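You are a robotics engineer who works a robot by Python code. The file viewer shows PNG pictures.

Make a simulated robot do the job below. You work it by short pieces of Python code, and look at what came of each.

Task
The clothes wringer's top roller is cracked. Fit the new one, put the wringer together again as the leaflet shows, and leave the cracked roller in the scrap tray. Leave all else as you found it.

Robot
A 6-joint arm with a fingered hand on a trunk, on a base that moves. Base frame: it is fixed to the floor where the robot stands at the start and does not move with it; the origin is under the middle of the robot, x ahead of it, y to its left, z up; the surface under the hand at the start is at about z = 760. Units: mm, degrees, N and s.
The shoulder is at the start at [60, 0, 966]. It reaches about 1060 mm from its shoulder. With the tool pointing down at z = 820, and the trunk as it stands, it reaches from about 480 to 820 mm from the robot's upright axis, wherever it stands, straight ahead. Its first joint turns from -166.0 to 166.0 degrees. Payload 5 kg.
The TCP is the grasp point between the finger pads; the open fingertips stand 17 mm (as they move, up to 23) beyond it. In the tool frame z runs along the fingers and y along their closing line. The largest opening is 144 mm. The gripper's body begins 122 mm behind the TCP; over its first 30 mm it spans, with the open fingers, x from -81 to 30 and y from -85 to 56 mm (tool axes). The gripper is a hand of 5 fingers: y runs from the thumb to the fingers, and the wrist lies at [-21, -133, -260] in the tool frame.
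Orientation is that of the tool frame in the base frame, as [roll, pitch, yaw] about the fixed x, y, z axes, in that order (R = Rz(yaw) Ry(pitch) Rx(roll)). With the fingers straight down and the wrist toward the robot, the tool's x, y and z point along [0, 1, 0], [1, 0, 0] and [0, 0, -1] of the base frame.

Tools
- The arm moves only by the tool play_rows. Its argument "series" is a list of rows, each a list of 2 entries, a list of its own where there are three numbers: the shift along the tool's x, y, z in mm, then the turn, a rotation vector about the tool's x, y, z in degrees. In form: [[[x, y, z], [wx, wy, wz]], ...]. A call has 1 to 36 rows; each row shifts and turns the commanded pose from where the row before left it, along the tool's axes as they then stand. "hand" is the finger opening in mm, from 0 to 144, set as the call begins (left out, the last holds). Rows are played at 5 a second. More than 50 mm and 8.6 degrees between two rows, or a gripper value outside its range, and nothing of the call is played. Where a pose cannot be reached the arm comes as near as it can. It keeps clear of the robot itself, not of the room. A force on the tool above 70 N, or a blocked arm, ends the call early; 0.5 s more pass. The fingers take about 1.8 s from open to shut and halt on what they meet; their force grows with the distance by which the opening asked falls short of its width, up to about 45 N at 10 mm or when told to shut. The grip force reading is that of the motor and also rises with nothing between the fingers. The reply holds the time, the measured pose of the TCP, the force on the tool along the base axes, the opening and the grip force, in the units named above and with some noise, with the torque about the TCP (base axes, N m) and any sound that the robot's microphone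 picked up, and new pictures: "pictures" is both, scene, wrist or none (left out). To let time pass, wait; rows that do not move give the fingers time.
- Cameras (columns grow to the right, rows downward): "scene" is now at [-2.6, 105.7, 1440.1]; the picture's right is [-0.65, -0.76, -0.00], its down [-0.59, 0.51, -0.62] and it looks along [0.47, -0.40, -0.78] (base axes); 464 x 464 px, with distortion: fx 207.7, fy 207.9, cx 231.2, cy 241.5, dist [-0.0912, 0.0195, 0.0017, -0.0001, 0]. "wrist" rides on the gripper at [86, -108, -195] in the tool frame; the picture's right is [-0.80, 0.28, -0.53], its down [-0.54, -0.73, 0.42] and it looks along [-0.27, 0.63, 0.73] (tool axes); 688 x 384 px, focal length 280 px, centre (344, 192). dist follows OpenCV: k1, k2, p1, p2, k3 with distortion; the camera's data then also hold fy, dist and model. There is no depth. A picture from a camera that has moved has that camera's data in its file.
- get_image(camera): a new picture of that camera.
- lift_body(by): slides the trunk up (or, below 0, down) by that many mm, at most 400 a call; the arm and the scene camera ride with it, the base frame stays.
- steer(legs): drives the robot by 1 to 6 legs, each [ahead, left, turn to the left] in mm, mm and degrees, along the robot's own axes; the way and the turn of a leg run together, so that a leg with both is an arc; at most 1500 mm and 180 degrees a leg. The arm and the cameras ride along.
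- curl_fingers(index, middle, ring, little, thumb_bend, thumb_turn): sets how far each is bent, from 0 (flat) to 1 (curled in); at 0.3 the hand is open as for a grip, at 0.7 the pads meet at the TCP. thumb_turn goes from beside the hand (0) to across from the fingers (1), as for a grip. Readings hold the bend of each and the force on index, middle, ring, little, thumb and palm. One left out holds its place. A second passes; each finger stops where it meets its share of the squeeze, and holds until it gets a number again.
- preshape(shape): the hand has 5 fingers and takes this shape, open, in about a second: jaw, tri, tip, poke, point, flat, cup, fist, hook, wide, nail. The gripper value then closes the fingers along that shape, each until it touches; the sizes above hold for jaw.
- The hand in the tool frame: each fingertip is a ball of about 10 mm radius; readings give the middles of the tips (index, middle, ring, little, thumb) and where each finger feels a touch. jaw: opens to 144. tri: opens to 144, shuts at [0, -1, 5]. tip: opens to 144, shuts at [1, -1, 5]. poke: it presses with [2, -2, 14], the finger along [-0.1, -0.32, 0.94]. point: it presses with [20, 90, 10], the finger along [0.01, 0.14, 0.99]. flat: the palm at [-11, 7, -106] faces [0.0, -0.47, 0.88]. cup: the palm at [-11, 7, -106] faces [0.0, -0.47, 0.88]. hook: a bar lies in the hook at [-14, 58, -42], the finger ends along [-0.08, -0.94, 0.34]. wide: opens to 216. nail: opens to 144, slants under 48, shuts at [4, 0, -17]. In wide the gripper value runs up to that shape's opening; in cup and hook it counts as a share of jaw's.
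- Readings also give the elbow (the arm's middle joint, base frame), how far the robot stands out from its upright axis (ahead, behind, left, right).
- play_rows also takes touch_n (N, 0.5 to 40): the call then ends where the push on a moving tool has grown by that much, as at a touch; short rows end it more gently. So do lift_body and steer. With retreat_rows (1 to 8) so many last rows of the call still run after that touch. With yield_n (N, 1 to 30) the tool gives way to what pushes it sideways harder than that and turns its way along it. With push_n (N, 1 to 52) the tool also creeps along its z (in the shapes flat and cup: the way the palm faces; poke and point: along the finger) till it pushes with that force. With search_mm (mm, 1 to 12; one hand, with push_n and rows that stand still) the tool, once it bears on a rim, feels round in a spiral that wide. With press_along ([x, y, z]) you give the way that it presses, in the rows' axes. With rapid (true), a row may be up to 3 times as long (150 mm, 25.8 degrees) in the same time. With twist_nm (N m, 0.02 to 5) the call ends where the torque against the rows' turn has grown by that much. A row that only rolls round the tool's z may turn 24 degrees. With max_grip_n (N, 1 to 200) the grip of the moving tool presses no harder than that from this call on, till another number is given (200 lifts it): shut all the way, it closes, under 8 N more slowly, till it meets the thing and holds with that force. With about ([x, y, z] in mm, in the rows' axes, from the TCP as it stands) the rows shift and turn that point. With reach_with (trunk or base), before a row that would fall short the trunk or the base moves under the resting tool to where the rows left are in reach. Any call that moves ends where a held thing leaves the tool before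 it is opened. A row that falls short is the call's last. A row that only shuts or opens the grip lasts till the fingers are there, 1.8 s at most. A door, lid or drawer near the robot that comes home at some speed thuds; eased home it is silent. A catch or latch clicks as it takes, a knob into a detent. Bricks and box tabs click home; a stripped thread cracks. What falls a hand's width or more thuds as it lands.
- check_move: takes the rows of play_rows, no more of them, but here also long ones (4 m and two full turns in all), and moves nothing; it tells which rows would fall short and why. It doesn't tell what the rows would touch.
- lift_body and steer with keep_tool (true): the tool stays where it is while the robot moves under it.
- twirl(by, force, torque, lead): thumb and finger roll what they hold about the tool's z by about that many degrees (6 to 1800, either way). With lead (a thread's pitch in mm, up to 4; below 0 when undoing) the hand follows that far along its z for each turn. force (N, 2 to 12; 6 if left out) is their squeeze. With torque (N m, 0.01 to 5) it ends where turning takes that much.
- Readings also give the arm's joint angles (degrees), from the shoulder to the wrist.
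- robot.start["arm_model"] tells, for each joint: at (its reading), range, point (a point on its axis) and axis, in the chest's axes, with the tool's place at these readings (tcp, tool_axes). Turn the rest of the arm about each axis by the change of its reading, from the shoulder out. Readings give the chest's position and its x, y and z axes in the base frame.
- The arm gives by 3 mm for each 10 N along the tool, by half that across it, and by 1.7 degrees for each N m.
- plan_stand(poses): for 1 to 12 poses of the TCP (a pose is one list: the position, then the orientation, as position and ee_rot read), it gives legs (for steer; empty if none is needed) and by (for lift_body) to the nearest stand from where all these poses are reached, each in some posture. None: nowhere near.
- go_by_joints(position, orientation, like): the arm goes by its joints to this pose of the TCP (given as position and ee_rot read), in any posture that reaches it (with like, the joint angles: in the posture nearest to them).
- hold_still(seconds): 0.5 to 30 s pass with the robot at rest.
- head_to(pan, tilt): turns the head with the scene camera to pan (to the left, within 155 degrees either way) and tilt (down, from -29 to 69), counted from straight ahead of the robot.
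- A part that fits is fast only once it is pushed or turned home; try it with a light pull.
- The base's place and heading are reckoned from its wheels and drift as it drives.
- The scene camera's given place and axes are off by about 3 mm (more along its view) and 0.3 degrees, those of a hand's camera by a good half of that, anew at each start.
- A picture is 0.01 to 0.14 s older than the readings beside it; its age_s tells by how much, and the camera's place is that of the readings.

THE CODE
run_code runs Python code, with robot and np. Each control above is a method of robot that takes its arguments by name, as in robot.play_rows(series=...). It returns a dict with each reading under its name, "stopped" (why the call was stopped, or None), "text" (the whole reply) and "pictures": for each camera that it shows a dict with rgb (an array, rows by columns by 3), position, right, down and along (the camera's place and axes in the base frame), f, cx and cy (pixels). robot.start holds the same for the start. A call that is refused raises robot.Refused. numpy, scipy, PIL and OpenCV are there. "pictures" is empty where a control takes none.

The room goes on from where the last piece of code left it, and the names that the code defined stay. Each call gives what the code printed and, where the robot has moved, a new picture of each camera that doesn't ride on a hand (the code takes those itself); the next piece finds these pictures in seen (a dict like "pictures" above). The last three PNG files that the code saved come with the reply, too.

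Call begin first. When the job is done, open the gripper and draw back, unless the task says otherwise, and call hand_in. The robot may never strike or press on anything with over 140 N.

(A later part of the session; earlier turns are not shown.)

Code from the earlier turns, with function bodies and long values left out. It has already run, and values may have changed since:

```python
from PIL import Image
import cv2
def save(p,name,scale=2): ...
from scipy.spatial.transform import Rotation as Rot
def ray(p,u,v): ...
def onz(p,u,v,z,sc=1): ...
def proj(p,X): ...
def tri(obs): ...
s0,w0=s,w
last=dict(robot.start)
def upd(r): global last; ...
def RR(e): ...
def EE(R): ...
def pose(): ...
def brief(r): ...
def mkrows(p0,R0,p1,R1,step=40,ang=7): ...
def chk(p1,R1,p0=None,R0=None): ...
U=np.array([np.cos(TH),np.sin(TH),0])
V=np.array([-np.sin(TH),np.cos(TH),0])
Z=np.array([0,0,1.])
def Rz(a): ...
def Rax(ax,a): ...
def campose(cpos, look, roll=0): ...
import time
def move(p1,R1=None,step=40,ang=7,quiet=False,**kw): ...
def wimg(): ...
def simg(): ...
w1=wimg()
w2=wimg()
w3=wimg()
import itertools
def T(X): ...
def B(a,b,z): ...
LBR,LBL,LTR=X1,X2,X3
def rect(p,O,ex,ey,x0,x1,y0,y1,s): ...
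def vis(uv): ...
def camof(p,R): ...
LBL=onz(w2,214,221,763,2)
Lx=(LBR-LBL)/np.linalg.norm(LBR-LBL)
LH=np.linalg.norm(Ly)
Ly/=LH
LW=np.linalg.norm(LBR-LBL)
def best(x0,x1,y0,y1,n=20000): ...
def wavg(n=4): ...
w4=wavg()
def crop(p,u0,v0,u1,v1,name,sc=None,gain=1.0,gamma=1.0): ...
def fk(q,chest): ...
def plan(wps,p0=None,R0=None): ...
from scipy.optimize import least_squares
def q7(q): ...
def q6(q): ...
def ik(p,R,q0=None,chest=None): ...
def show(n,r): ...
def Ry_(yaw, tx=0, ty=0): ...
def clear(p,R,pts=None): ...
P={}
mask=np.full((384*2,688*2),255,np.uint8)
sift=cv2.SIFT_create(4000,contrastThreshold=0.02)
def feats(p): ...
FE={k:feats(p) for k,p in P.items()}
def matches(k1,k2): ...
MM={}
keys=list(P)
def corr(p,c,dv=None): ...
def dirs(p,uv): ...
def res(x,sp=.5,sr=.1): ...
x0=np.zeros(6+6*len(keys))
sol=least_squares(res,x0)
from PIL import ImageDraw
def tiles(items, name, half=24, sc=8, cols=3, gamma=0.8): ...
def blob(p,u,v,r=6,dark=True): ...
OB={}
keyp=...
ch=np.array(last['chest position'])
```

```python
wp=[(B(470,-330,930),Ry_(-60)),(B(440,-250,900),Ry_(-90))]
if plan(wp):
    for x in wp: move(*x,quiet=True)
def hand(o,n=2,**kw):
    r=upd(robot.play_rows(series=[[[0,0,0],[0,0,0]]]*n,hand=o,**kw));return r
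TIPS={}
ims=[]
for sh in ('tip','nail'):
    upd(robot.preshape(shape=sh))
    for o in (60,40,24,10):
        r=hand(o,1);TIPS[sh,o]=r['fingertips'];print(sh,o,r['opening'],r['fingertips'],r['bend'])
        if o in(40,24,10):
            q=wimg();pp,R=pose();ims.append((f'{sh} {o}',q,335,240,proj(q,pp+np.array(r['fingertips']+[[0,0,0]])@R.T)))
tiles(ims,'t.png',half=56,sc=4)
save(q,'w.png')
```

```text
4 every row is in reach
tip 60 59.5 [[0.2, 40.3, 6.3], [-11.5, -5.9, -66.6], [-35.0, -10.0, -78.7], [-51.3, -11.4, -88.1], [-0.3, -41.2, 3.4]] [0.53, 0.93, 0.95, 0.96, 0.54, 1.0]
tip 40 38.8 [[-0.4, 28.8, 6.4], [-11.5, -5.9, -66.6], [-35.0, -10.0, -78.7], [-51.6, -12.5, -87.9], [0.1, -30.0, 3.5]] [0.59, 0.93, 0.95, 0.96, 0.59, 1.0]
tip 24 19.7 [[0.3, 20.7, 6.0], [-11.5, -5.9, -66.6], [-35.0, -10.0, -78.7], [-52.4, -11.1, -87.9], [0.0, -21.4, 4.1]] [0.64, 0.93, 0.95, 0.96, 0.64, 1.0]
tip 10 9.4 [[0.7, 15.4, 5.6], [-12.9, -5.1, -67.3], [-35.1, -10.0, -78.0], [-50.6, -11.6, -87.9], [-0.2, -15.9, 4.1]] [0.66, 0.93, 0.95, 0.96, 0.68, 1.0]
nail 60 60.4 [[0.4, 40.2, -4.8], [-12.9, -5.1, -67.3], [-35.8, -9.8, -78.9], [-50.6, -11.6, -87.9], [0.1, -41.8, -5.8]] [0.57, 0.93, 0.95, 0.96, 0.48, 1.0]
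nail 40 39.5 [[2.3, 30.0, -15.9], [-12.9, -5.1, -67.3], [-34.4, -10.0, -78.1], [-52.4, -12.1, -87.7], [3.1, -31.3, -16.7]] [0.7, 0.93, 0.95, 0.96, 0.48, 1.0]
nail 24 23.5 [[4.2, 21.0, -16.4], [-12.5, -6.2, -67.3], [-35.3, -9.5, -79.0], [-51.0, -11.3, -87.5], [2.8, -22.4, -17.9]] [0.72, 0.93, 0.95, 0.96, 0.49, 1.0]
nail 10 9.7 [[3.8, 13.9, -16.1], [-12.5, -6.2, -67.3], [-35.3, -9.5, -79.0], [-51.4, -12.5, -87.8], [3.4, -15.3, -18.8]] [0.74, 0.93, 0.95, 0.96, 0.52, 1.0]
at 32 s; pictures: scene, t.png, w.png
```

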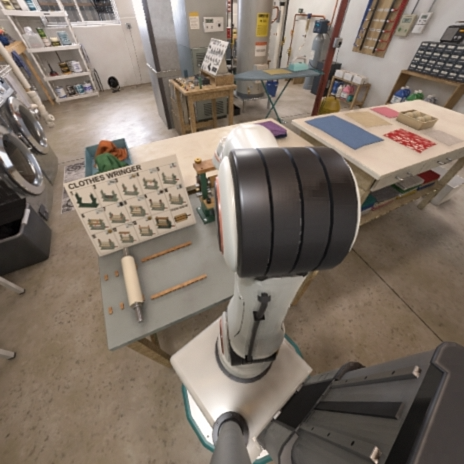

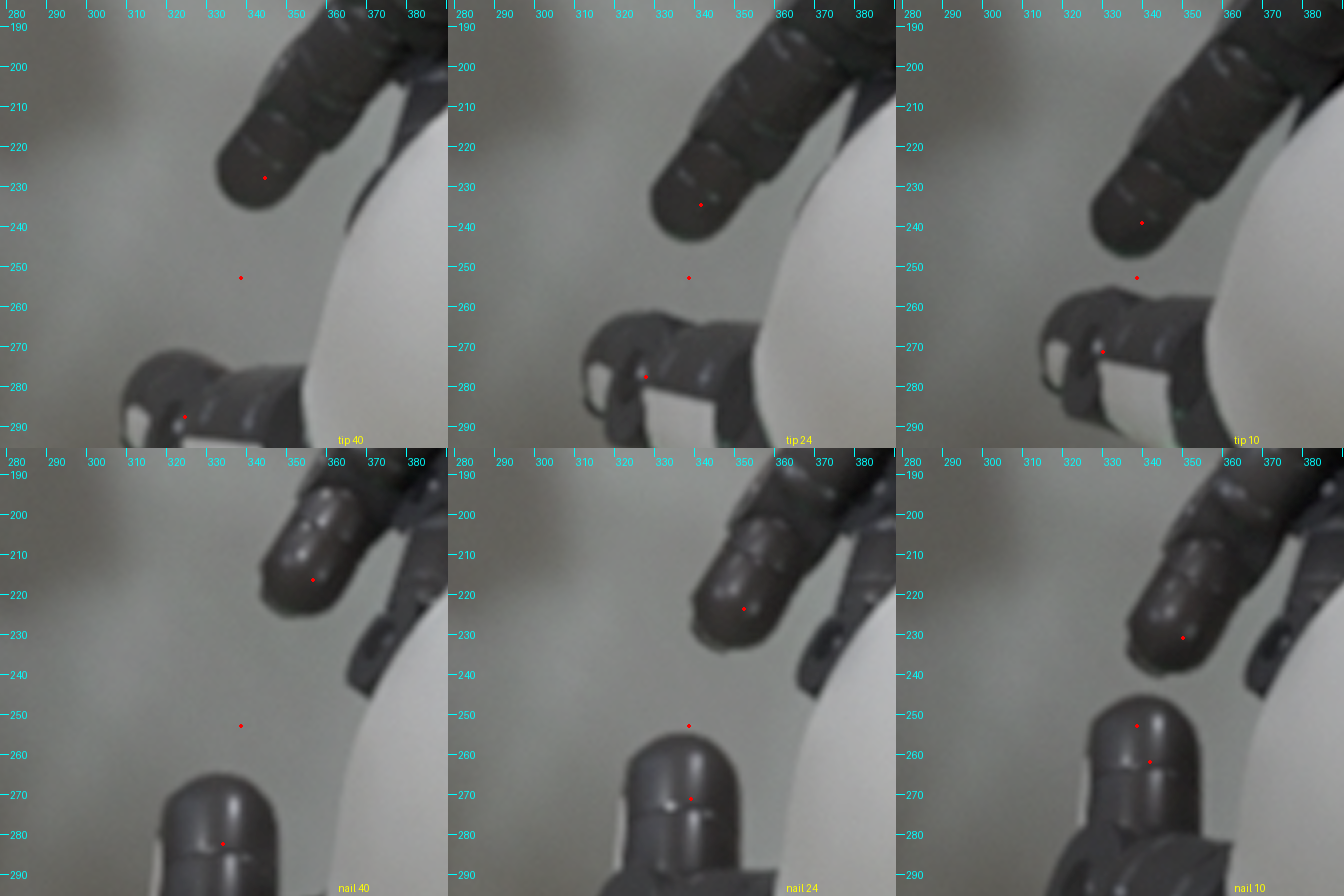

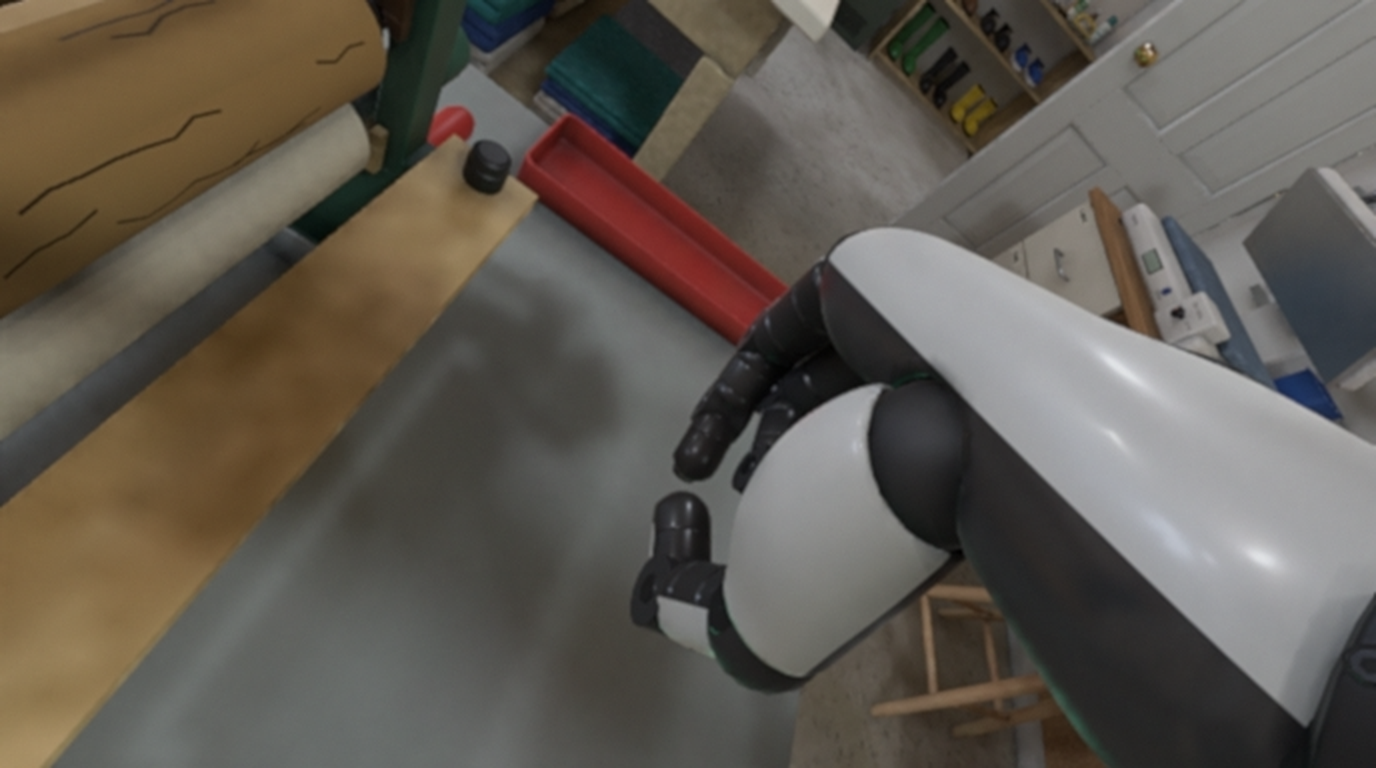

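```python
def rectm(p,s=2):
    xs=np.arange(0,LW,1/s);ys=np.arange(0,LH,1/s)
    G=LBL+xs[None,:,None]*Lx+ys[:,None,None]*Ly
    dep=(G-p['position'])@p['along']
    uv=proj(p,G.reshape(-1,3)).reshape(len(ys),len(xs),2).astype(np.float32)
    g=cv2.cvtColor(p['rgb'],cv2.COLOR_RGB2GRAY).astype(np.float32)
    m=cv2.resize(mask,(688,384),interpolation=cv2.INTER_NEAREST).copy();m[:2]=0;m[-2:]=0;m[:,:2]=0;m[:,-2:]=0
    return cv2.GaussianBlur(cv2.remap(g,uv[...,0],uv[...,1],cv2.INTER_CUBIC),(0,0),1.5),(cv2.remap(m,uv[...,0],uv[...,1],cv2.INTER_NEAREST)>0)&(dep>30)
LK=['w3','w4','w2','w1','w0','a']
RE={k:rectm(P[k]) for k in LK}
tracks=[]
h=30;sr=16
for y in range(50,int(LH*2)-50,36):
  for x in range(50,int(LW*2)-50,36):
    ok=[k for k in LK if RE[k][1][y-h-6:y+h+6,x-h-6:x+h+6].all()]
    if len(ok)<2: continue
    ref=ok[0];t=RE[ref][0][y-h:y+h,x-h:x+h]
    gx=cv2.Sobel(t,cv2.CV_32F,1,0);gy=cv2.Sobel(t,cv2.CV_32F,0,1)
    ev=np.linalg.eigvalsh([[np.mean(gx*gx),np.mean(gx*gy)],[np.mean(gx*gy),np.mean(gy*gy)]])
    if ev[0]<150: continue
    tr=[(ref,*proj(P[ref],LBL+Lx*(x-.5)/2+Ly*(y-.5)/2)[0])]
    for k in ok[1:]:
        c=cv2.matchTemplate(RE[k][0][y-h-sr:y+h+sr,x-h-sr:x+h+sr],t,cv2.TM_CCOEFF_NORMED)
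        j,i=np.unravel_index(c.argmax(),c.shape)
        if c.max()<.88 or min(i,j)<1 or max(i,j)>2*sr-1: continue
        di=(c[j,i-1]-c[j,i+1])/2/(c[j,i-1]-2*c[j,i]+c[j,i+1]);dj=(c[j-1,i]-c[j+1,i])/2/(c[j-1,i]-2*c[j,i]+c[j+1,i])
        tr.append((k,*proj(P[k],LBL+Lx*(x-.5+i-sr+di)/2+Ly*(y-.5+j-sr+dj)/2)[0]))
    if len(tr)>=2: tracks.append(tr)
from collections import Counter
print(len(tracks),Counter(o[0] for t in tracks for o in t))
def trires(Q,tr):
    A=np.zeros((3,3));b=np.zeros(3)
    for k,u,v in tr:
        p=Q[k];d=p['along']+(u-344)/p['f']*p['right']+(v-192)/p['f']*p['down'];d/=np.linalg.norm(d)
        M=np.eye(3)-np.outer(d,d);A+=M;b+=M@p['position']
    X=np.linalg.solve(A,b);r=[]
    for k,u,v in tr:
        p=Q[k];Y=X-p['position'];z=Y@p['along'];r+=[344+p['f']*(Y@p['right'])/z-u,192+p['f']*(Y@p['down'])/z-v]
    return X,np.array(r)
alltr=tracks+list(OB.values())
def res2(x):
    Q={k:corr(P[k],x[:6],x[6+6*i:12+6*i]) for i,k in enumerate(keys)}
    e=np.concatenate([trires(Q,t)[1] for t in alltr])/.3
    return np.r_[np.sign(e)*np.sqrt(2*np.log1p(e*e/2)),res(x,.4,.1)*np.r_[np.full(sum(len(m) for m in MM.values()),.6),np.ones(len(x))]]
sol=least_squares(res2,x0)
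np.set_printoptions(precision=2)
print(np.mean(res2(x0)**2),np.mean(sol.fun**2));print(sol.x.reshape(-1,6));print(np.sqrt(np.diag(np.linalg.inv(sol.jac.T@sol.jac)))[:6])
cc=sol.x[:6]
pp,R=pose();print(proj(q,pp)-proj(corr(q,cc),pp))
```

```text
217 Counter({'w2': 194, 'w3': 170, 'w1': 164, 'w4': 77, 'w0': 44, 'a': 7})
1.1814301456644807 0.16813746017508177
[[ 1.75  0.84 -1.48 -0.04  0.    0.14]
 [ 0.08  0.25  0.33  0.06 -0.08 -0.  ]
 [ 0.37  0.1   0.01 -0.06 -0.05  0.1 ]
 [-0.24 -0.01 -0.23  0.04  0.08 -0.03]
 [ 0.09  0.04  0.04  0.01 -0.05  0.  ]
 [-0.47 -0.24  0.1  -0.01  0.12 -0.03]
 [ 0.51  0.04 -0.23 -0.05 -0.06  0.02]
 [-0.18 -0.03  0.2  -0.04 -0.04  0.01]
 [-0.15 -0.15 -0.21  0.    0.01 -0.13]]
[0.8  0.63 0.9  0.07 0.08 0.08]
[[1.91 1.57]]
at 32 s; pictures: none, as the robot has not moved
```

```python
Q={k:corr(P[k],sol.x[:6],sol.x[6+6*i:12+6*i]) for i,k in enumerate(keys)}
for k,o in OB.items(): X,r=trires(Q,o);print(k,T(X),r)
cc=sol.x[:6]+np.array([.2,.2,0,0,0,0])
def W(n=4):
    ps=[wimg() for i in range(n)]
    q=dict(ps[-1]);q['rgb']=np.mean([x['rgb'] for x in ps],0).round().astype(np.uint8)
    for k in ('position','right','down','along'): q[k]=np.mean([x[k] for x in ps],0)
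    return corr(q,cc)
print([wimg()['position'] for i in range(3)])
R9=Ry_(-90)
upd(robot.preshape(shape='tip'));hand(44,1)
wp=[(B(480,-200,1090),R9),(B(666,-93,1075),R9)]
if plan(wp):
    for x in wp: move(*x)
    q=W();Q['n1']=q;save(q,'w.png')
```

```text
holeL [ 625.66  -93.96 1016.05] [-0.08  0.47  0.21 -0.09]
holeR [ 626.13 -353.11 1017.75] [-0.06 -0.06  0.11  0.05 -0.07  0.03]
nutL [ 666.42  -94.1  1032.67] [ 0.06 -0.5  -0.17  0.12]
nutR [ 666.46 -353.24 1033.84] [ 0.44  0.04 -0.71 -0.11  0.34  0.09]
[array([ 474.9, -272.2, 1093.1]), array([ 474.9, -272.2, 1093.1]), array([ 474.9, -272.2, 1093.1])]
4 every row is in reach
t 37.2 pos [410.8, -316.9, 1091.2] rot [-179.9, -0.1, -15.0] F [-0.6, -0.2, -0.7] T [0.01, 0.02, -0.04] open 45.4 gf 0.0 ff [0.0, 0.0, 0.1, 0.0, 0.1, 0.0] STOP: None
   > joints allow a turn about the tool's z of: [60.0, -170.0]
t 39.5 pos [621.4, -264.5, 1073.6] rot [-179.9, 0.0, -14.9] F [-0.7, -0.3, -0.5] T [0.03, -0.02, 0.0] open 45.4 gf 0.0 ff [0.0, 0.1, 0.0, 0.0, 0.0, 0.0] STOP: None
   > joints allow a turn about the tool's z of: [20.0, -170.0]
at 40 s; pictures: scene, w.png
```

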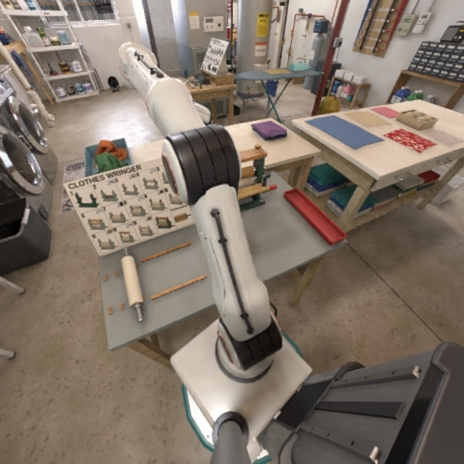

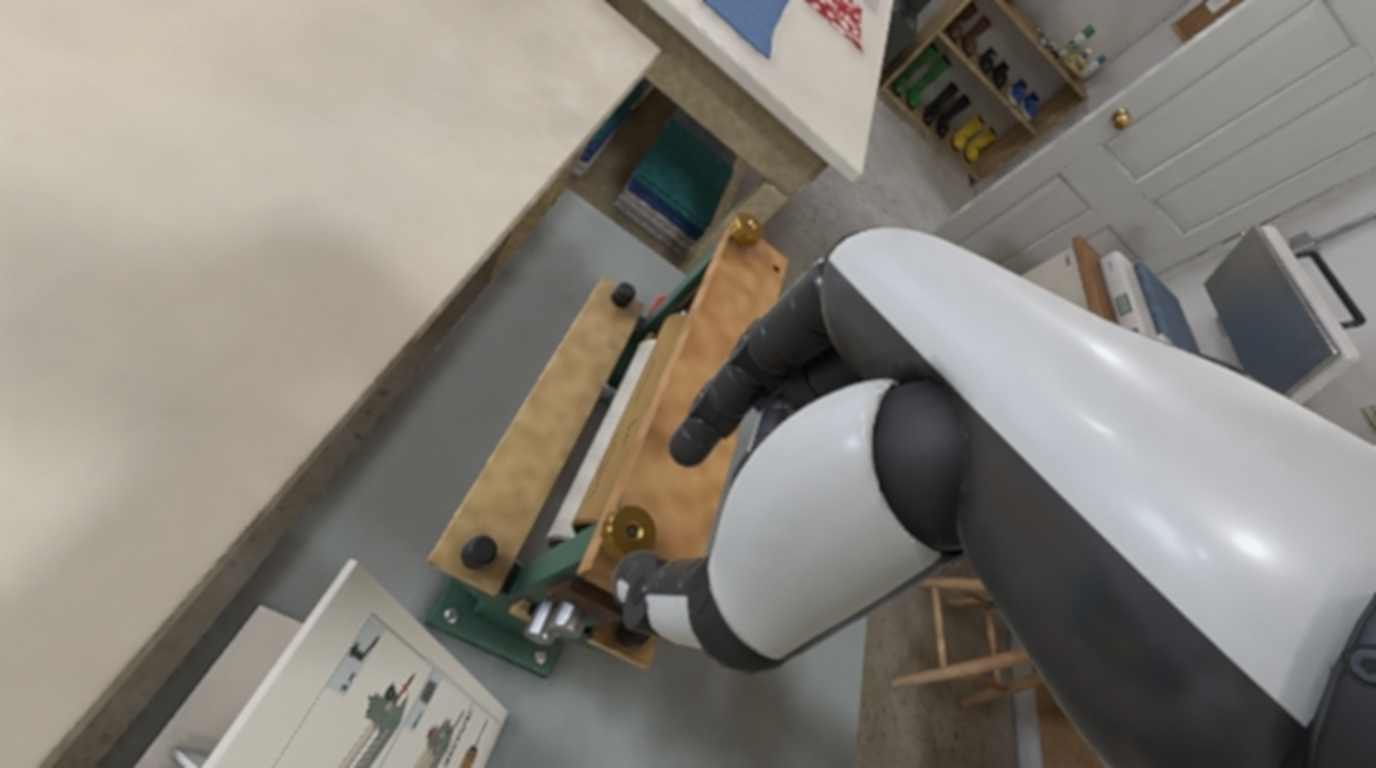

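```python
Z0=[[0,0,0],[0,0,0]]
def W(n=3):
    global last
    ps=[];rs=[]
    for i in range(n):
        r=robot.play_rows(series=[Z0],pictures='wrist');ps.append(r['pictures']['wrist']);rs.append(r)
    q=dict(ps[-1]);q['rgb']=np.mean([x['rgb'] for x in ps],0).round().astype(np.uint8)
    for k in ('position','right','down','along'): q[k]=np.mean([x[k] for x in ps],0)
    last=dict(r);last['position']=np.mean([x['position'] for x in rs],0).round(2).tolist()
    last['ee_rot']=EE(Rot.from_matrix([RR(x['ee_rot']) for x in rs]).mean().as_matrix()).round(2).tolist()
    last['fingertips']=np.mean([x['fingertips'] for x in rs],0).round(2).tolist()
    q=corr(q,cc);q['tp'],q['tR']=pose();q['tips']=np.array(last['fingertips']);return q
def st(r=None,lab=''):
    r=r or last
    F=np.array(r['wrist_force']);Tq=np.array(r['wrist_torque'])
    e=np.degrees(Rot.from_matrix(RR(r['ee_rot'])@R9.T).as_rotvec())
    print(lab,'t',r['time'],'P',T(r['position']).round(1),'dR',T(e).round(1),'F',T(F).round(1),'Tq',T(Tq).round(2),'open',r['opening'],'gf',r['grip_force'],'ff',r['finger forces'],'STOP',r['stopped'])
    for l in r['text'].split('\n'):
        k=l.split(':')[0]
        if k not in ('time','position','ee_rot','wrist_force','wrist_torque','opening','grip_force','shape','bend','finger forces','fingertips','joint angles','elbow','trunk travel left (down, up)','robot x, y, heading','stands out','chest position','chest axes','head pan, tilt',"joints allow a turn about the tool's z of"): print('   >',l)
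def goto(p1,R1=None,tol=.45,it=3,step=40,ang=7,**kw):
    p1=np.array(p1,float)
    if R1 is None: R1=pose()[1]
    r=move(p1,R1,step,ang,quiet=True,**kw)
    for i in range(it):
        if r['stopped'] or 'out of reach' in r['text']: break
        p,R=pose()
        if np.linalg.norm(p-p1)<tol and np.degrees(Rot.from_matrix(R.T@R1).magnitude())<.25: break
        r=move(p1,R1,quiet=True)
    st(r);return r
for i in range(5):
    r=upd(robot.play_rows(series=[Z0]));st(r)
goto(B(666.4,-94,1058),R9)
q=W();Q['n2']=q
def circ(c,r,n=24,ex=U,ey=V): return np.array([c+r*(np.cos(t)*ex+np.sin(t)*ey) for t in np.linspace(0,2*np.pi,n,endpoint=False)])
nL=B(666.4,-94.1,1032.7);nR=B(666.5,-353.2,1033.8)
tiles([(k,Q[k],*proj(Q[k],n)[0],proj(Q[k],np.r_[[n],circ(n,12)])) for k,n in (('n1',nL),('n2',nL),('a',nL),('n1',nR),('n2',nR),('c',nR))],'t.png',half=28,sc=8)
```

```text
t 39.8 P [ 668.9  -94.6 1073.4] dR [0.1 0.  0. ] F [-0.  -0.2 -0.8] Tq [ 0.02 -0.01  0.02] open 45.4 gf 0.1 ff [0.0, 0.0, 0.0, 0.0, 0.0, 0.0] STOP None
   > mean force: [-0.19, -0.01, 0.14]
 t 40.1 P [ 668.9  -94.6 1073.4] dR [0.1 0.  0. ] F [-0.9  0.5 -0.1] Tq [ 0.01 -0.03  0.  ] open 45.4 gf 0.0 ff [0.0, 0.0, 0.0, 0.1, 0.1, 0.0] STOP None
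   > mean force: [0.19, -0.44, -0.77]
 t 40.4 P [ 668.9  -94.6 1073.4] dR [0.1 0.  0. ] F [ 0.1  0.4 -0.1] Tq [-0.01 -0.   -0.01] open 45.4 gf 0.1 ff [0.0, 0.1, 0.0, 0.0, 0.1, 0.1] STOP None
   > mean force: [-0.28, -0.29, 0.16]
 t 40.7 P [ 668.9  -94.6 1073.4] dR [0.1 0.  0. ] F [-0.6 -0.2 -0.6] Tq [ 0.02 -0.01  0.  ] open 45.4 gf 0.0 ff [0.1, 0.1, 0.0, 0.1, 0.0, 0.1] STOP None
   > mean force: [0.15, 0.1, 0.09]
 t 41.0 P [ 668.9  -94.6 1073.4] dR [0.1 0.  0. ] F [ 1.1  0.4 -0.5] Tq [-0.02 -0.01  0.01] open 45.4 gf 0.1 ff [0.1, 0.0, 0.1, 0.1, 0.0, 0.0] STOP None
   > mean force: [-0.03, 0.32, -0.07]
 t 43.6 P [ 665.4  -94.2 1057.7] dR [-0.1 -0.1 -0. ] F [-0.3  0.1  0.1] Tq [-0.02 -0.01  0.02] open 45.4 gf 0.1 ff [0.0, 0.0, 0.0, 0.0, 0.0, 0.1] STOP None
at 44 s; pictures: scene, t.png
```

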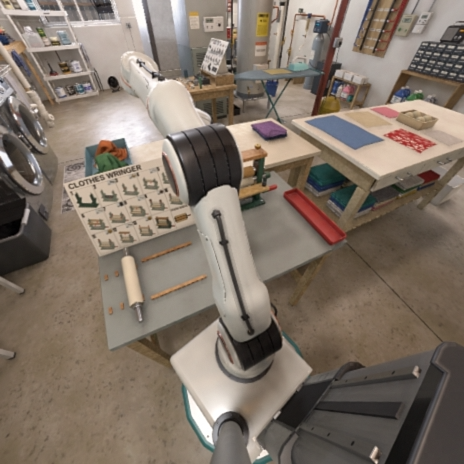

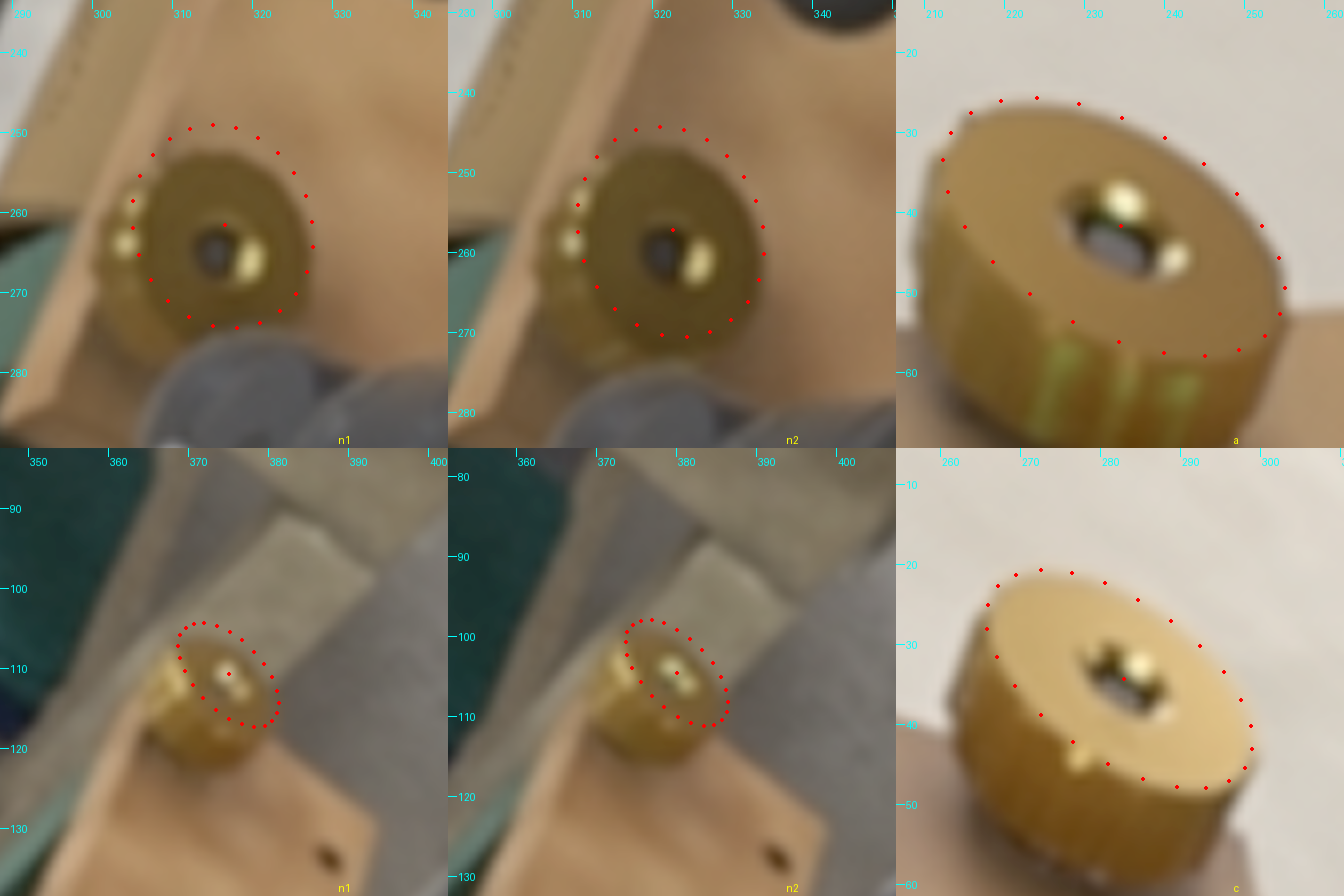

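```python
def uncorr(q,c):
    C2=np.stack([q['right'],q['down'],q['along']],1);C=C2@Rot.from_rotvec(np.radians(c[3:6])).as_matrix().T
    p=dict(q);p.update(position=q['position']-C@c[:3],right=C[:,0],down=C[:,1],along=C[:,2]);return p
for k in('n1','n2'): P[k]=uncorr(Q[k],cc)
feat=dict(screwFL=B(606.8,-75,773),screwRL=B(686,-75,773),LTR=LTR,LBR=LBR)
its=[]
for n,X in feat.items():
    for k in ('a','n1','n2','w0','w1','w4'):
        u,v=proj(Q[k],X)[0];its.append((n+' '+k,Q[k],u,v))
tiles(its,'t.png',half=12,sc=10,cols=6)
```

```text
at 44 s; pictures: t.png
```

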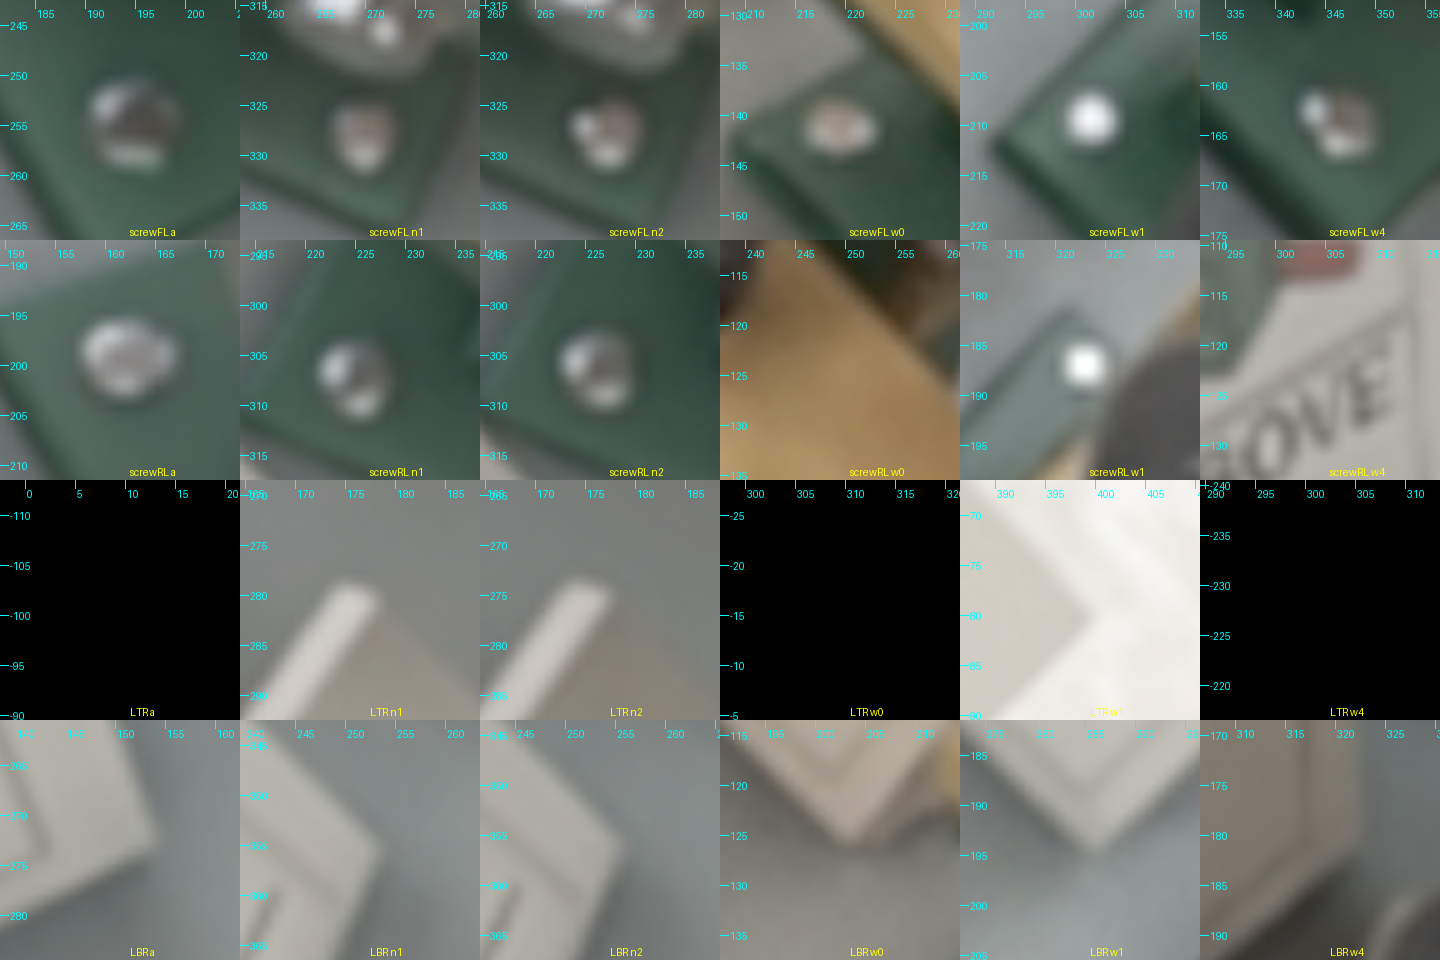

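```python
OB['nutL']+=[('n1',316.3,264.8),('n2',322.2,259.7)]
OB['nutR']+=[('n1',374.7,112),('n2',379.5,105.8)]
OB['holeR']+=[('n1',*blob(P['n1'],387.5,133.7,4)),('n2',*blob(P['n2'],393,127.7,4))]
OB['sFL']=[('a',194.8,254.8),('n1',269.8,328.1),('n2',271,328),('w0',219.5,141.3),('w1',301.6,209.5),('w4',346.3,163.8)]
OB['sRL']=[('a',162.3,199.3),('n1',225,307.4),('n2',226.2,306.5),('w1',323,187.1)]
OB['LBR']=[('a',154.3,273.3),('n1',253.7,355.5),('n2',255.9,356.2),('w0',203.5,126.3),('w1',286,195),('w4',322.6,181.7)]
OB['LTR']=[('n1',178.4,280.7),('n2',177.6,275.3),('w1',400.4,80.5)]
keys=list(P);alltr=tracks[::2]+list(OB.values())
x0=np.zeros(6+6*len(keys));x0[:6]=cc
sol=least_squares(res2,x0)
print(np.mean(res2(x0)**2),np.mean(sol.fun**2));print(keys);print(sol.x.reshape(-1,6));print(np.sqrt(np.diag(np.linalg.inv(sol.jac.T@sol.jac)))[:6])
Q={k:corr(P[k],sol.x[:6],sol.x[6+6*i:12+6*i]) for i,k in enumerate(keys)}
for k,o in OB.items(): X,r=trires(Q,o);print(k,T(X),r)
pp=P['n2']['tp'];print(proj(P['n2'],pp)-proj(corr(P['n2'],sol.x[:6]),pp))
```

```text
0.9641932515795872 0.2539896196725868
['a', 'b', 'c', 'w0', 'w1', 'w2', 'w3', 'w4', 'n1', 'n2']
[[ 1.55 -0.27 -1.45 -0.03  0.06  0.  ]
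 [ 0.14  0.52  0.18  0.09 -0.12 -0.02]
 [ 0.37  0.15 -0.06 -0.02 -0.05  0.1 ]
 [-0.14  0.14 -0.27  0.06  0.07 -0.  ]
 [ 0.11 -0.05  0.14  0.03 -0.09 -0.02]
 [-0.32 -0.23  0.09 -0.04  0.12 -0.06]
 [ 0.43  0.02 -0.29 -0.08 -0.03 -0.01]
 [-0.17 -0.08  0.05 -0.04 -0.    0.02]
 [-0.34  0.07 -0.25  0.01  0.02 -0.07]
 [ 0.04 -0.37  0.24 -0.05  0.01  0.03]
 [-0.11 -0.17  0.17 -0.02  0.07  0.  ]]
[0.83 0.57 0.9  0.07 0.08 0.07]
holeL [ 626.11  -93.36 1016.86] [-0.1   0.59  0.26 -0.11]
holeR [ 626.9  -352.33 1018.32] [ 0.12  0.08  0.02  0.11 -0.35 -0.02 -0.06 -0.28  0.    0.11]
nutL [ 666.41  -93.17 1033.56] [-0.06 -0.33 -0.42 -0.04  0.1  -0.4  -0.07 -0.08]
nutR [ 667.41 -352.61 1034.11] [ 0.45  0.16 -0.9  -0.1   0.24  0.15  0.05  0.11  0.04 -0.28]
sFL [607.01 -75.19 774.87] [-0.13 -0.01 -0.37  0.15  0.66  0.06  0.27  0.04 -0.06  0.09 -0.24 -0.1 ]
sRL [686.66 -75.01 775.93] [-0.22 -0.01  0.11 -0.07 -0.02  0.01  0.02  0.05]
LBR [610.25 -32.91 766.82] [ 0.27 -0.08 -0.    0.24 -0.29  0.14 -0.18  0.04 -0.27  0.15  0.09 -0.8 ]
LTR [ 759.98  -32.21 1026.3 ] [ 0.05 -0.25  0.17 -0.17 -0.15 -0.1 ]
[[2.13 0.22]]
at 44 s; pictures: none, as the robot has not moved
```

```python
cc=np.array([1.7,.3,-1.45,-.03,.04,.05])
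def rel(d,n=1,rot=None,**kw):
    # shift d given in table axes, split into n rows
    p,R=pose();v=R.T@B(*d)/n
    w=[0,0,0] if rot is None else list(map(float,R.T@B(*rot)/n))
    extra=kw.pop('still',0)
    r=upd(robot.play_rows(series=[[list(map(float,v)),w]]*n+[Z0]*extra,**kw));return r
def goto(p1,R1=None,tol=.5,it=4,step=40,ang=7,lab='',**kw):
    p1=np.array(p1,float)
    if R1 is None: R1=pose()[1]
    r=move(p1,R1,step,ang,quiet=True,**kw)
    for i in range(it):
        if r['stopped'] or 'out of reach' in r['text']: break
        p,R=pose();rv=np.degrees(Rot.from_matrix(R.T@R1).as_rotvec())
        if np.linalg.norm(p-p1)<tol and np.linalg.norm(rv)<.25: break
        g=1 if np.linalg.norm(p-p1)>2.5 else .6
        r=upd(robot.play_rows(series=[[list(map(float,g*R.T@(p1-p))),list(map(float,g*rv))]]))
    st(r,lab);return r
def tipsT(r=None):
    r=r or last
    return T(np.array(r['position'])+np.array(r['fingertips'])@RR(r['ee_rot']).T)
def mid(r=None):
    t=tipsT(r);return (t[0]+t[4])/2
goto(B(666.5,-92.8,1050),R9)
goto(B(666.5,-92.8,1034),R9,step=4,touch_n=4)
print(tipsT()[[0,4]])
q=W(2);Q['n3']=q
r=hand(0,1,max_grip_n=4);st(r);r=hand(0,4);st(r);print(r['fingertips'],tipsT()[[0,4]],mid())
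q2=W(2)
tiles([('open',q,335,250),('shut',q2,335,250)],'t.png',half=48,sc=7)
```

```text
t 47.1 P [ 666.8  -93.3 1049.7] dR [ 0.2 -0.1  0.1] F [-0.6 -0.2 -0.4] Tq [-0.03  0.03 -0.02] open 45.4 gf 0.2 ff [0.0, 0.0, 0.0, 0.0, 0.0, 0.1] STOP None
 t 50.6 P [ 666.9  -92.7 1035. ] dR [-0.1 -0.2 -0. ] F [1.7 0.3 4.6] Tq [-0.13 -0.01  0.07] open 42.0 gf 0.0 ff [4.4, 0.1, 0.0, 0.0, 0.0, 0.0] STOP None
   > touch: [[3.7, 35.2, 18.4], -, -, -, -]
[[ 666.55 -124.46 1028.75]
 [ 667.04  -58.85 1030.94]]
 t 53.7 P [ 667.6  -93.9 1035. ] dR [-0.2 -0.2 -0.3] F [-0.3 -2.7  4.7] Tq [-0.15 -0.02  0.  ] open 18.0 gf 3.6 ff [9.2, 0.0, 0.1, 0.0, 3.5, 0.0] STOP None
   > mean force: [-0.66, -1.88, 3.97]
   > touch: [[1.3, 18.7, 13.8], -, -, -, [-1.1, -13.4, 3.4]]
 t 54.7 P [ 667.7  -93.9 1035. ] dR [-0.2 -0.2 -0.3] F [-0.8 -2.4  4.5] Tq [-0.13 -0.   -0.02] open 18.2 gf 4.1 ff [9.4, 0.0, 0.0, 0.0, 3.4, 0.0] STOP None
   > mean force: [-0.92, -2.79, 4.87]
   > touch: [[2.3, 18.0, 13.2], -, -, -, [-1.3, -13.5, 3.7]]
[[-0.7, 19.9, 7.3], [-12.8, -4.0, -77.4], [-36.0, -9.4, -88.1], [-52.0, -10.3, -96.4], [0.0, -23.7, 4.3]] [[ 666.87 -113.82 1027.77]
 [ 667.79  -70.21 1030.62]] [ 667.33  -92.02 1029.19]
at 55 s; pictures: scene, t.png
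```

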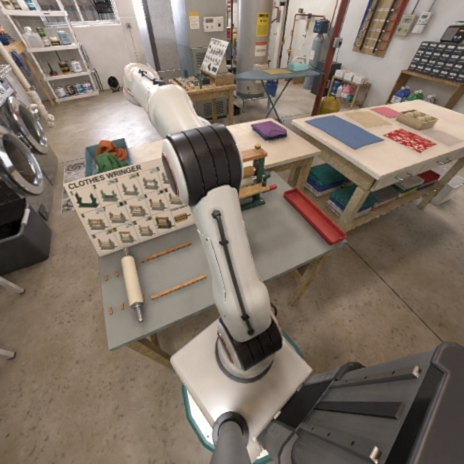

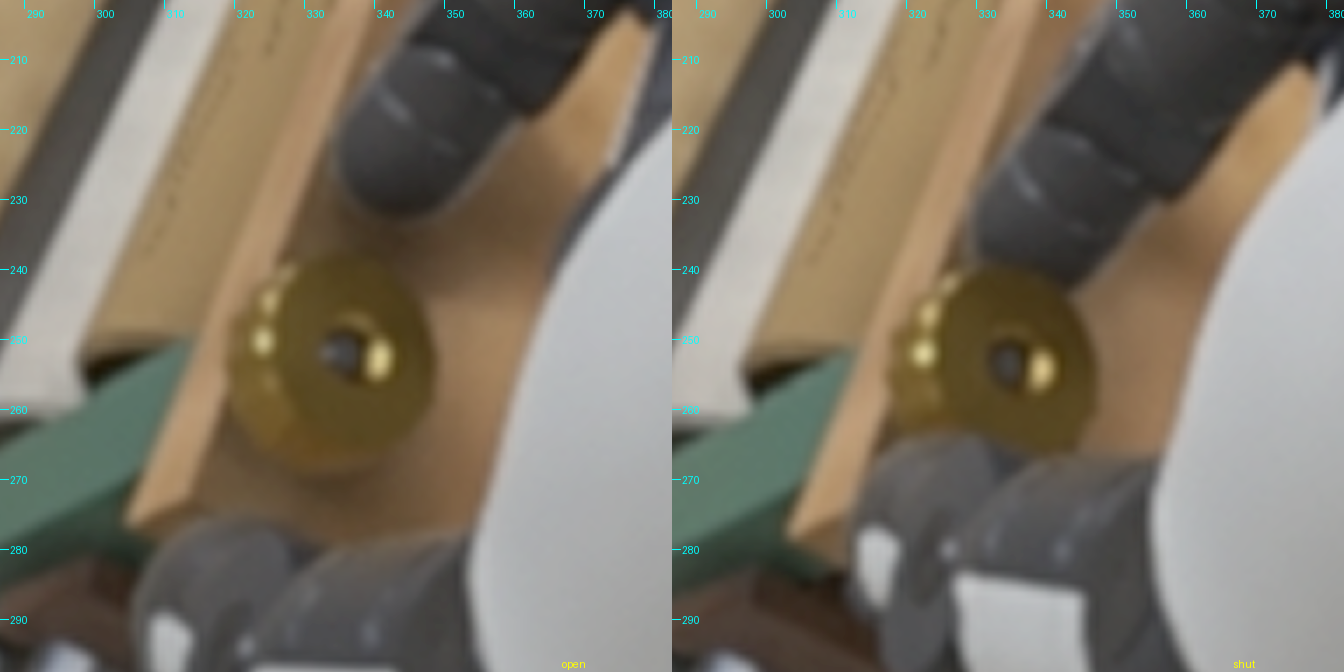

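```python
print(T(onz(q,335.7,252.5,1033.5)),T(onz(q2,334.7,253.6,1033.5)))
r=rel((0,0,2),hand=40);hand(40,2);st()
rel((0,0,18),2)
R45=Ry_(-45)
goto(B(666.7,-92.7,1054),R45)
q=W(2);Q['n4']=q
nL=B(666.7,-92.7,1033.5)
goto(B(666.7,-92.7,1034),R45,step=4,touch_n=3)
q2=W(2);Q['n5']=q2
tiles([(k,Q[k],*proj(Q[k],n)[0],proj(Q[k],np.r_[[n],circ(n,12)])) for k,n in (('n3',nL),('n4',nL),('n5',nL))],'t.png',half=28,sc=8)
```

```text
[ 668.    -89.82 1033.5 ] [ 666.8   -91.16 1033.5 ]
 t 57.0 P [ 666.6  -92.5 1035.2] dR [ 0.1 -0.1 -0.2] F [0.5 0.  0.4] Tq [ 0.01 -0.02  0.  ] open 41.9 gf 0.0 ff [0.4, 0.0, 0.0, 0.0, 0.0, 0.0] STOP None
   > mean force: [-0.38, -0.48, 0.55]
   > touch: [[3.6, 33.7, 17.8], -, -, -, -]
 t 62.3 P [ 666.1  -94.1 1054.2] dR [-0.1 -0.  45.1] F [ 0.5 -0.6  0.1] Tq [-0.03  0.03  0.01] open 40.2 gf 0.1 ff [0.0, 0.0, 0.1, 0.0, 0.0, 0.1] STOP None
 t 65.6 P [ 666.5  -92.4 1034.1] dR [-0.1  0.1 45. ] F [ 0.8 -0.7  0.3] Tq [-0.    0.01  0.02] open 39.6 gf 0.1 ff [0.0, 0.0, 0.1, 0.0, 0.0, 0.1] STOP None
at 66 s; pictures: scene, t.png
```

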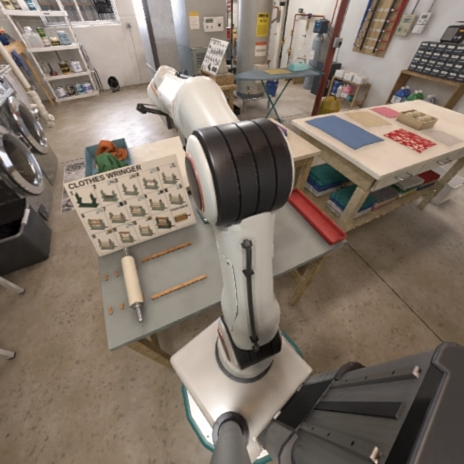

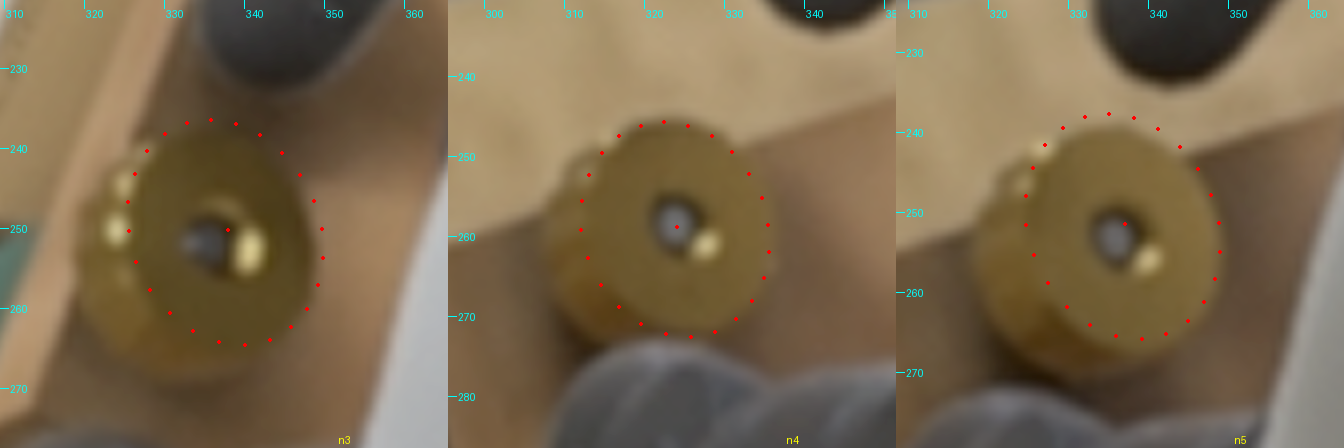

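```python
r=hand(0,1,max_grip_n=5);r=hand(0,3);st(r);print(r['fingertips'],mid())
qa=W(2)
r=upd(robot.twirl(by=-180,lead=-1.0));st(r)
qb=W(2)
tiles([('shut',qa,335,250),('after',qb,335,250)],'t.png',half=48,sc=7)
```

```text
t 68.5 P [ 666.6  -92.5 1034.1] dR [-0.   0.1 45. ] F [ 1.1 -0.1  1.7] Tq [0.02 0.04 0.  ] open 18.3 gf 4.8 ff [6.1, 0.1, 0.0, 0.0, 6.7, 0.0] STOP None
   > mean force: [1.85, -0.41, 2.03]
   > touch: [[-1.1, 12.6, 6.4], -, -, -, [-0.9, -18.2, 8.1]]
[[0.8, 19.8, 6.2], [-12.2, -3.6, -79.7], [-36.0, -8.0, -90.5], [-52.1, -8.4, -98.0], [-0.6, -22.8, 5.0]] [ 665.57  -91.41 1028.5 ]
 t 104.4 P [ 665.   -93.7 1037. ] dR [-0.1  0.7 44.9] F [ 0.5  0.1 -0.3] Tq [ 0.01 -0.03 -0.02] open 26.3 gf 0.1 ff [0.0, 0.0, 0.0, 0.0, 0.0, 0.1] STOP None
   > mean force: [0.47, 0.3, -0.23]
   > fingers rolled: -180.0
   > strokes: 5
at 105 s; pictures: scene, t.png
```

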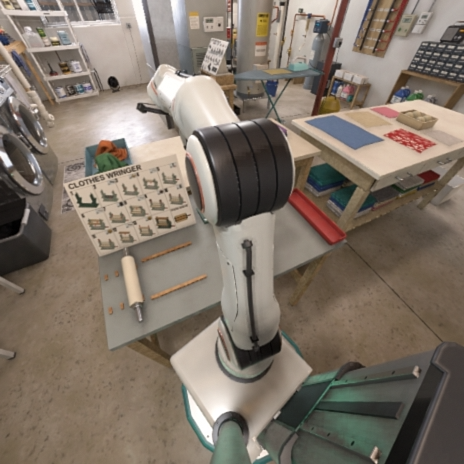

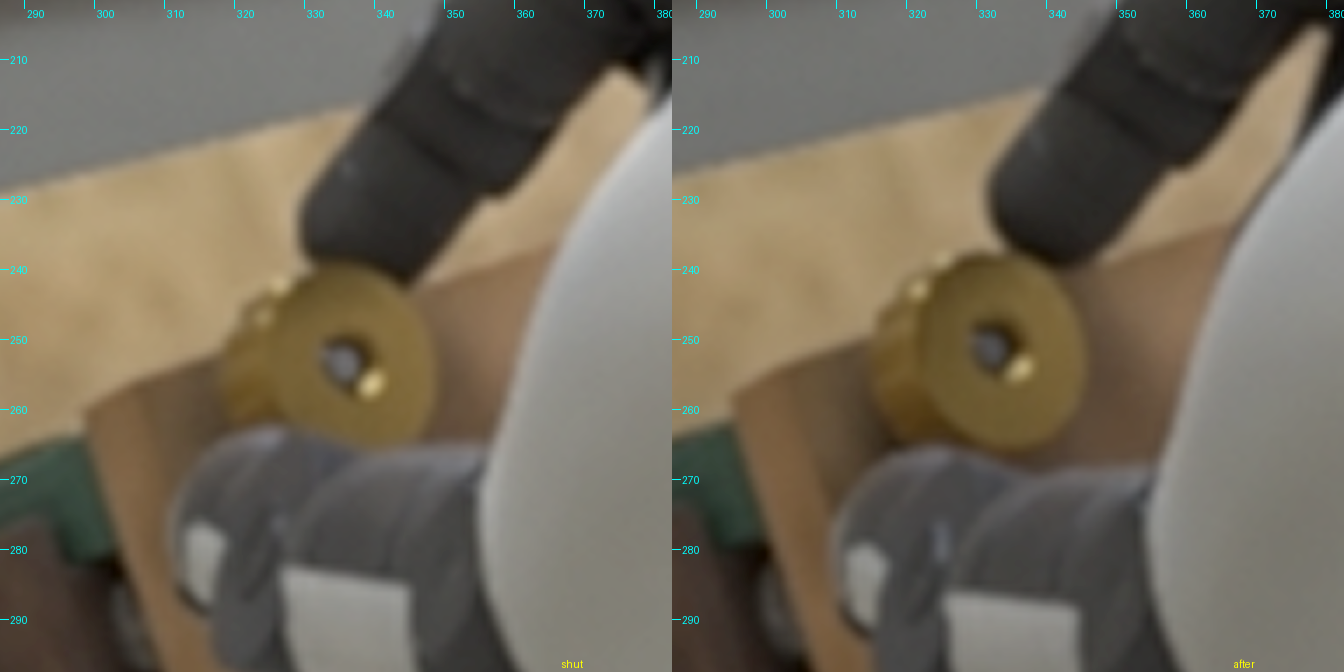

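```python
t0=time.time()
goto(B(666,-92,1034.5),R45)
qa=W(2)
r=upd(robot.twirl(by=-720,lead=-1.0));st(r)
qb=W(2)
tiles([('before',qa,325,260),('after',qb,325,260)],'t.png',half=48,sc=7)
print(time.time()-t0)
```

```text
t 107.1 P [ 665.8  -91.7 1034.5] dR [-0.1 -0.1 44.9] F [ 0.2 -0.7  0.5] Tq [-0.01 -0.03  0.  ] open 29.4 gf 0.1 ff [0.1, 0.1, 0.0, 0.1, 0.0, 0.0] STOP None
 t 180.3 P [ 666.4  -92.  1040. ] dR [ -1.4   0.3 164.8] F [0.5 0.7 1.1] Tq [ 0.01 -0.01  0.02] open 47.4 gf 0.0 ff [0.0, 0.0, 0.0, 0.0, 0.0, 0.1] STOP None
   > mean force: [-0.29, -0.48, 0.12]
   > fingers rolled: -660.0
   > strokes: 5
84.90846157073975
at 181 s; pictures: scene, t.png
```

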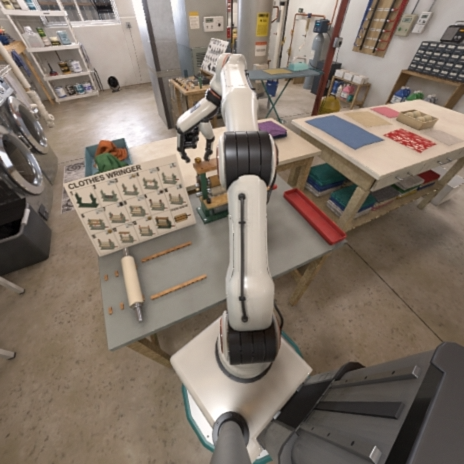

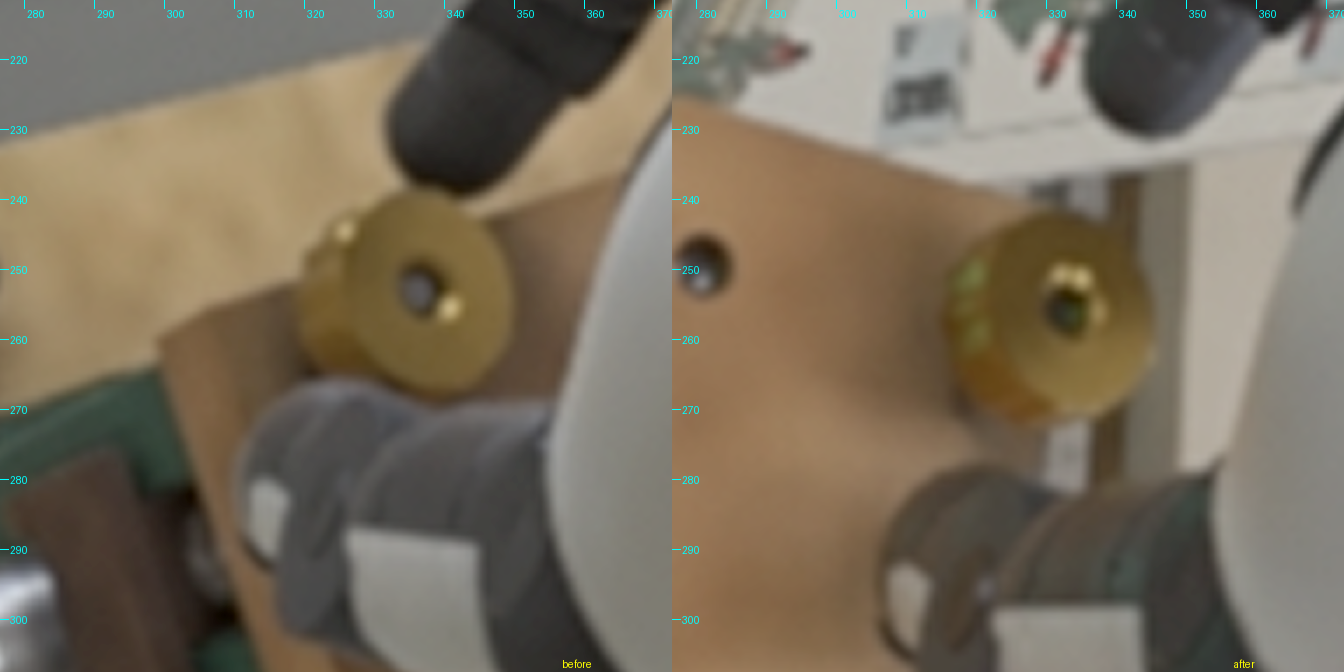

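```python
rel((0,0,20),2)
goto(B(666,-92,1058),R45)
goto(B(666,-92,1037),R45,step=5,touch_n=3)
qb=W(3)
tiles([('before',qa,325,260),('after',qb,325,260)],'t.png',half=48,sc=7)
save(qb,'w.png')
```

```text
t 188.1 P [ 667.3  -91.1 1059.5] dR [-0.2 -0.2 45. ] F [ 0.4  0.5 -0.2] Tq [-0.01  0.01 -0.01] open 47.4 gf 0.0 ff [0.0, 0.0, 0.1, 0.0, 0.1, 0.1] STOP None
 t 192.1 P [ 664.8  -92.9 1037.2] dR [ 0.  -0.1 45. ] F [ 0.9 -0.1  0. ] Tq [ 0.    0.   -0.02] open 47.4 gf 0.2 ff [0.1, 0.0, 0.0, 0.1, 0.0, 0.1] STOP None
at 193 s; pictures: scene, t.png, w.png
```

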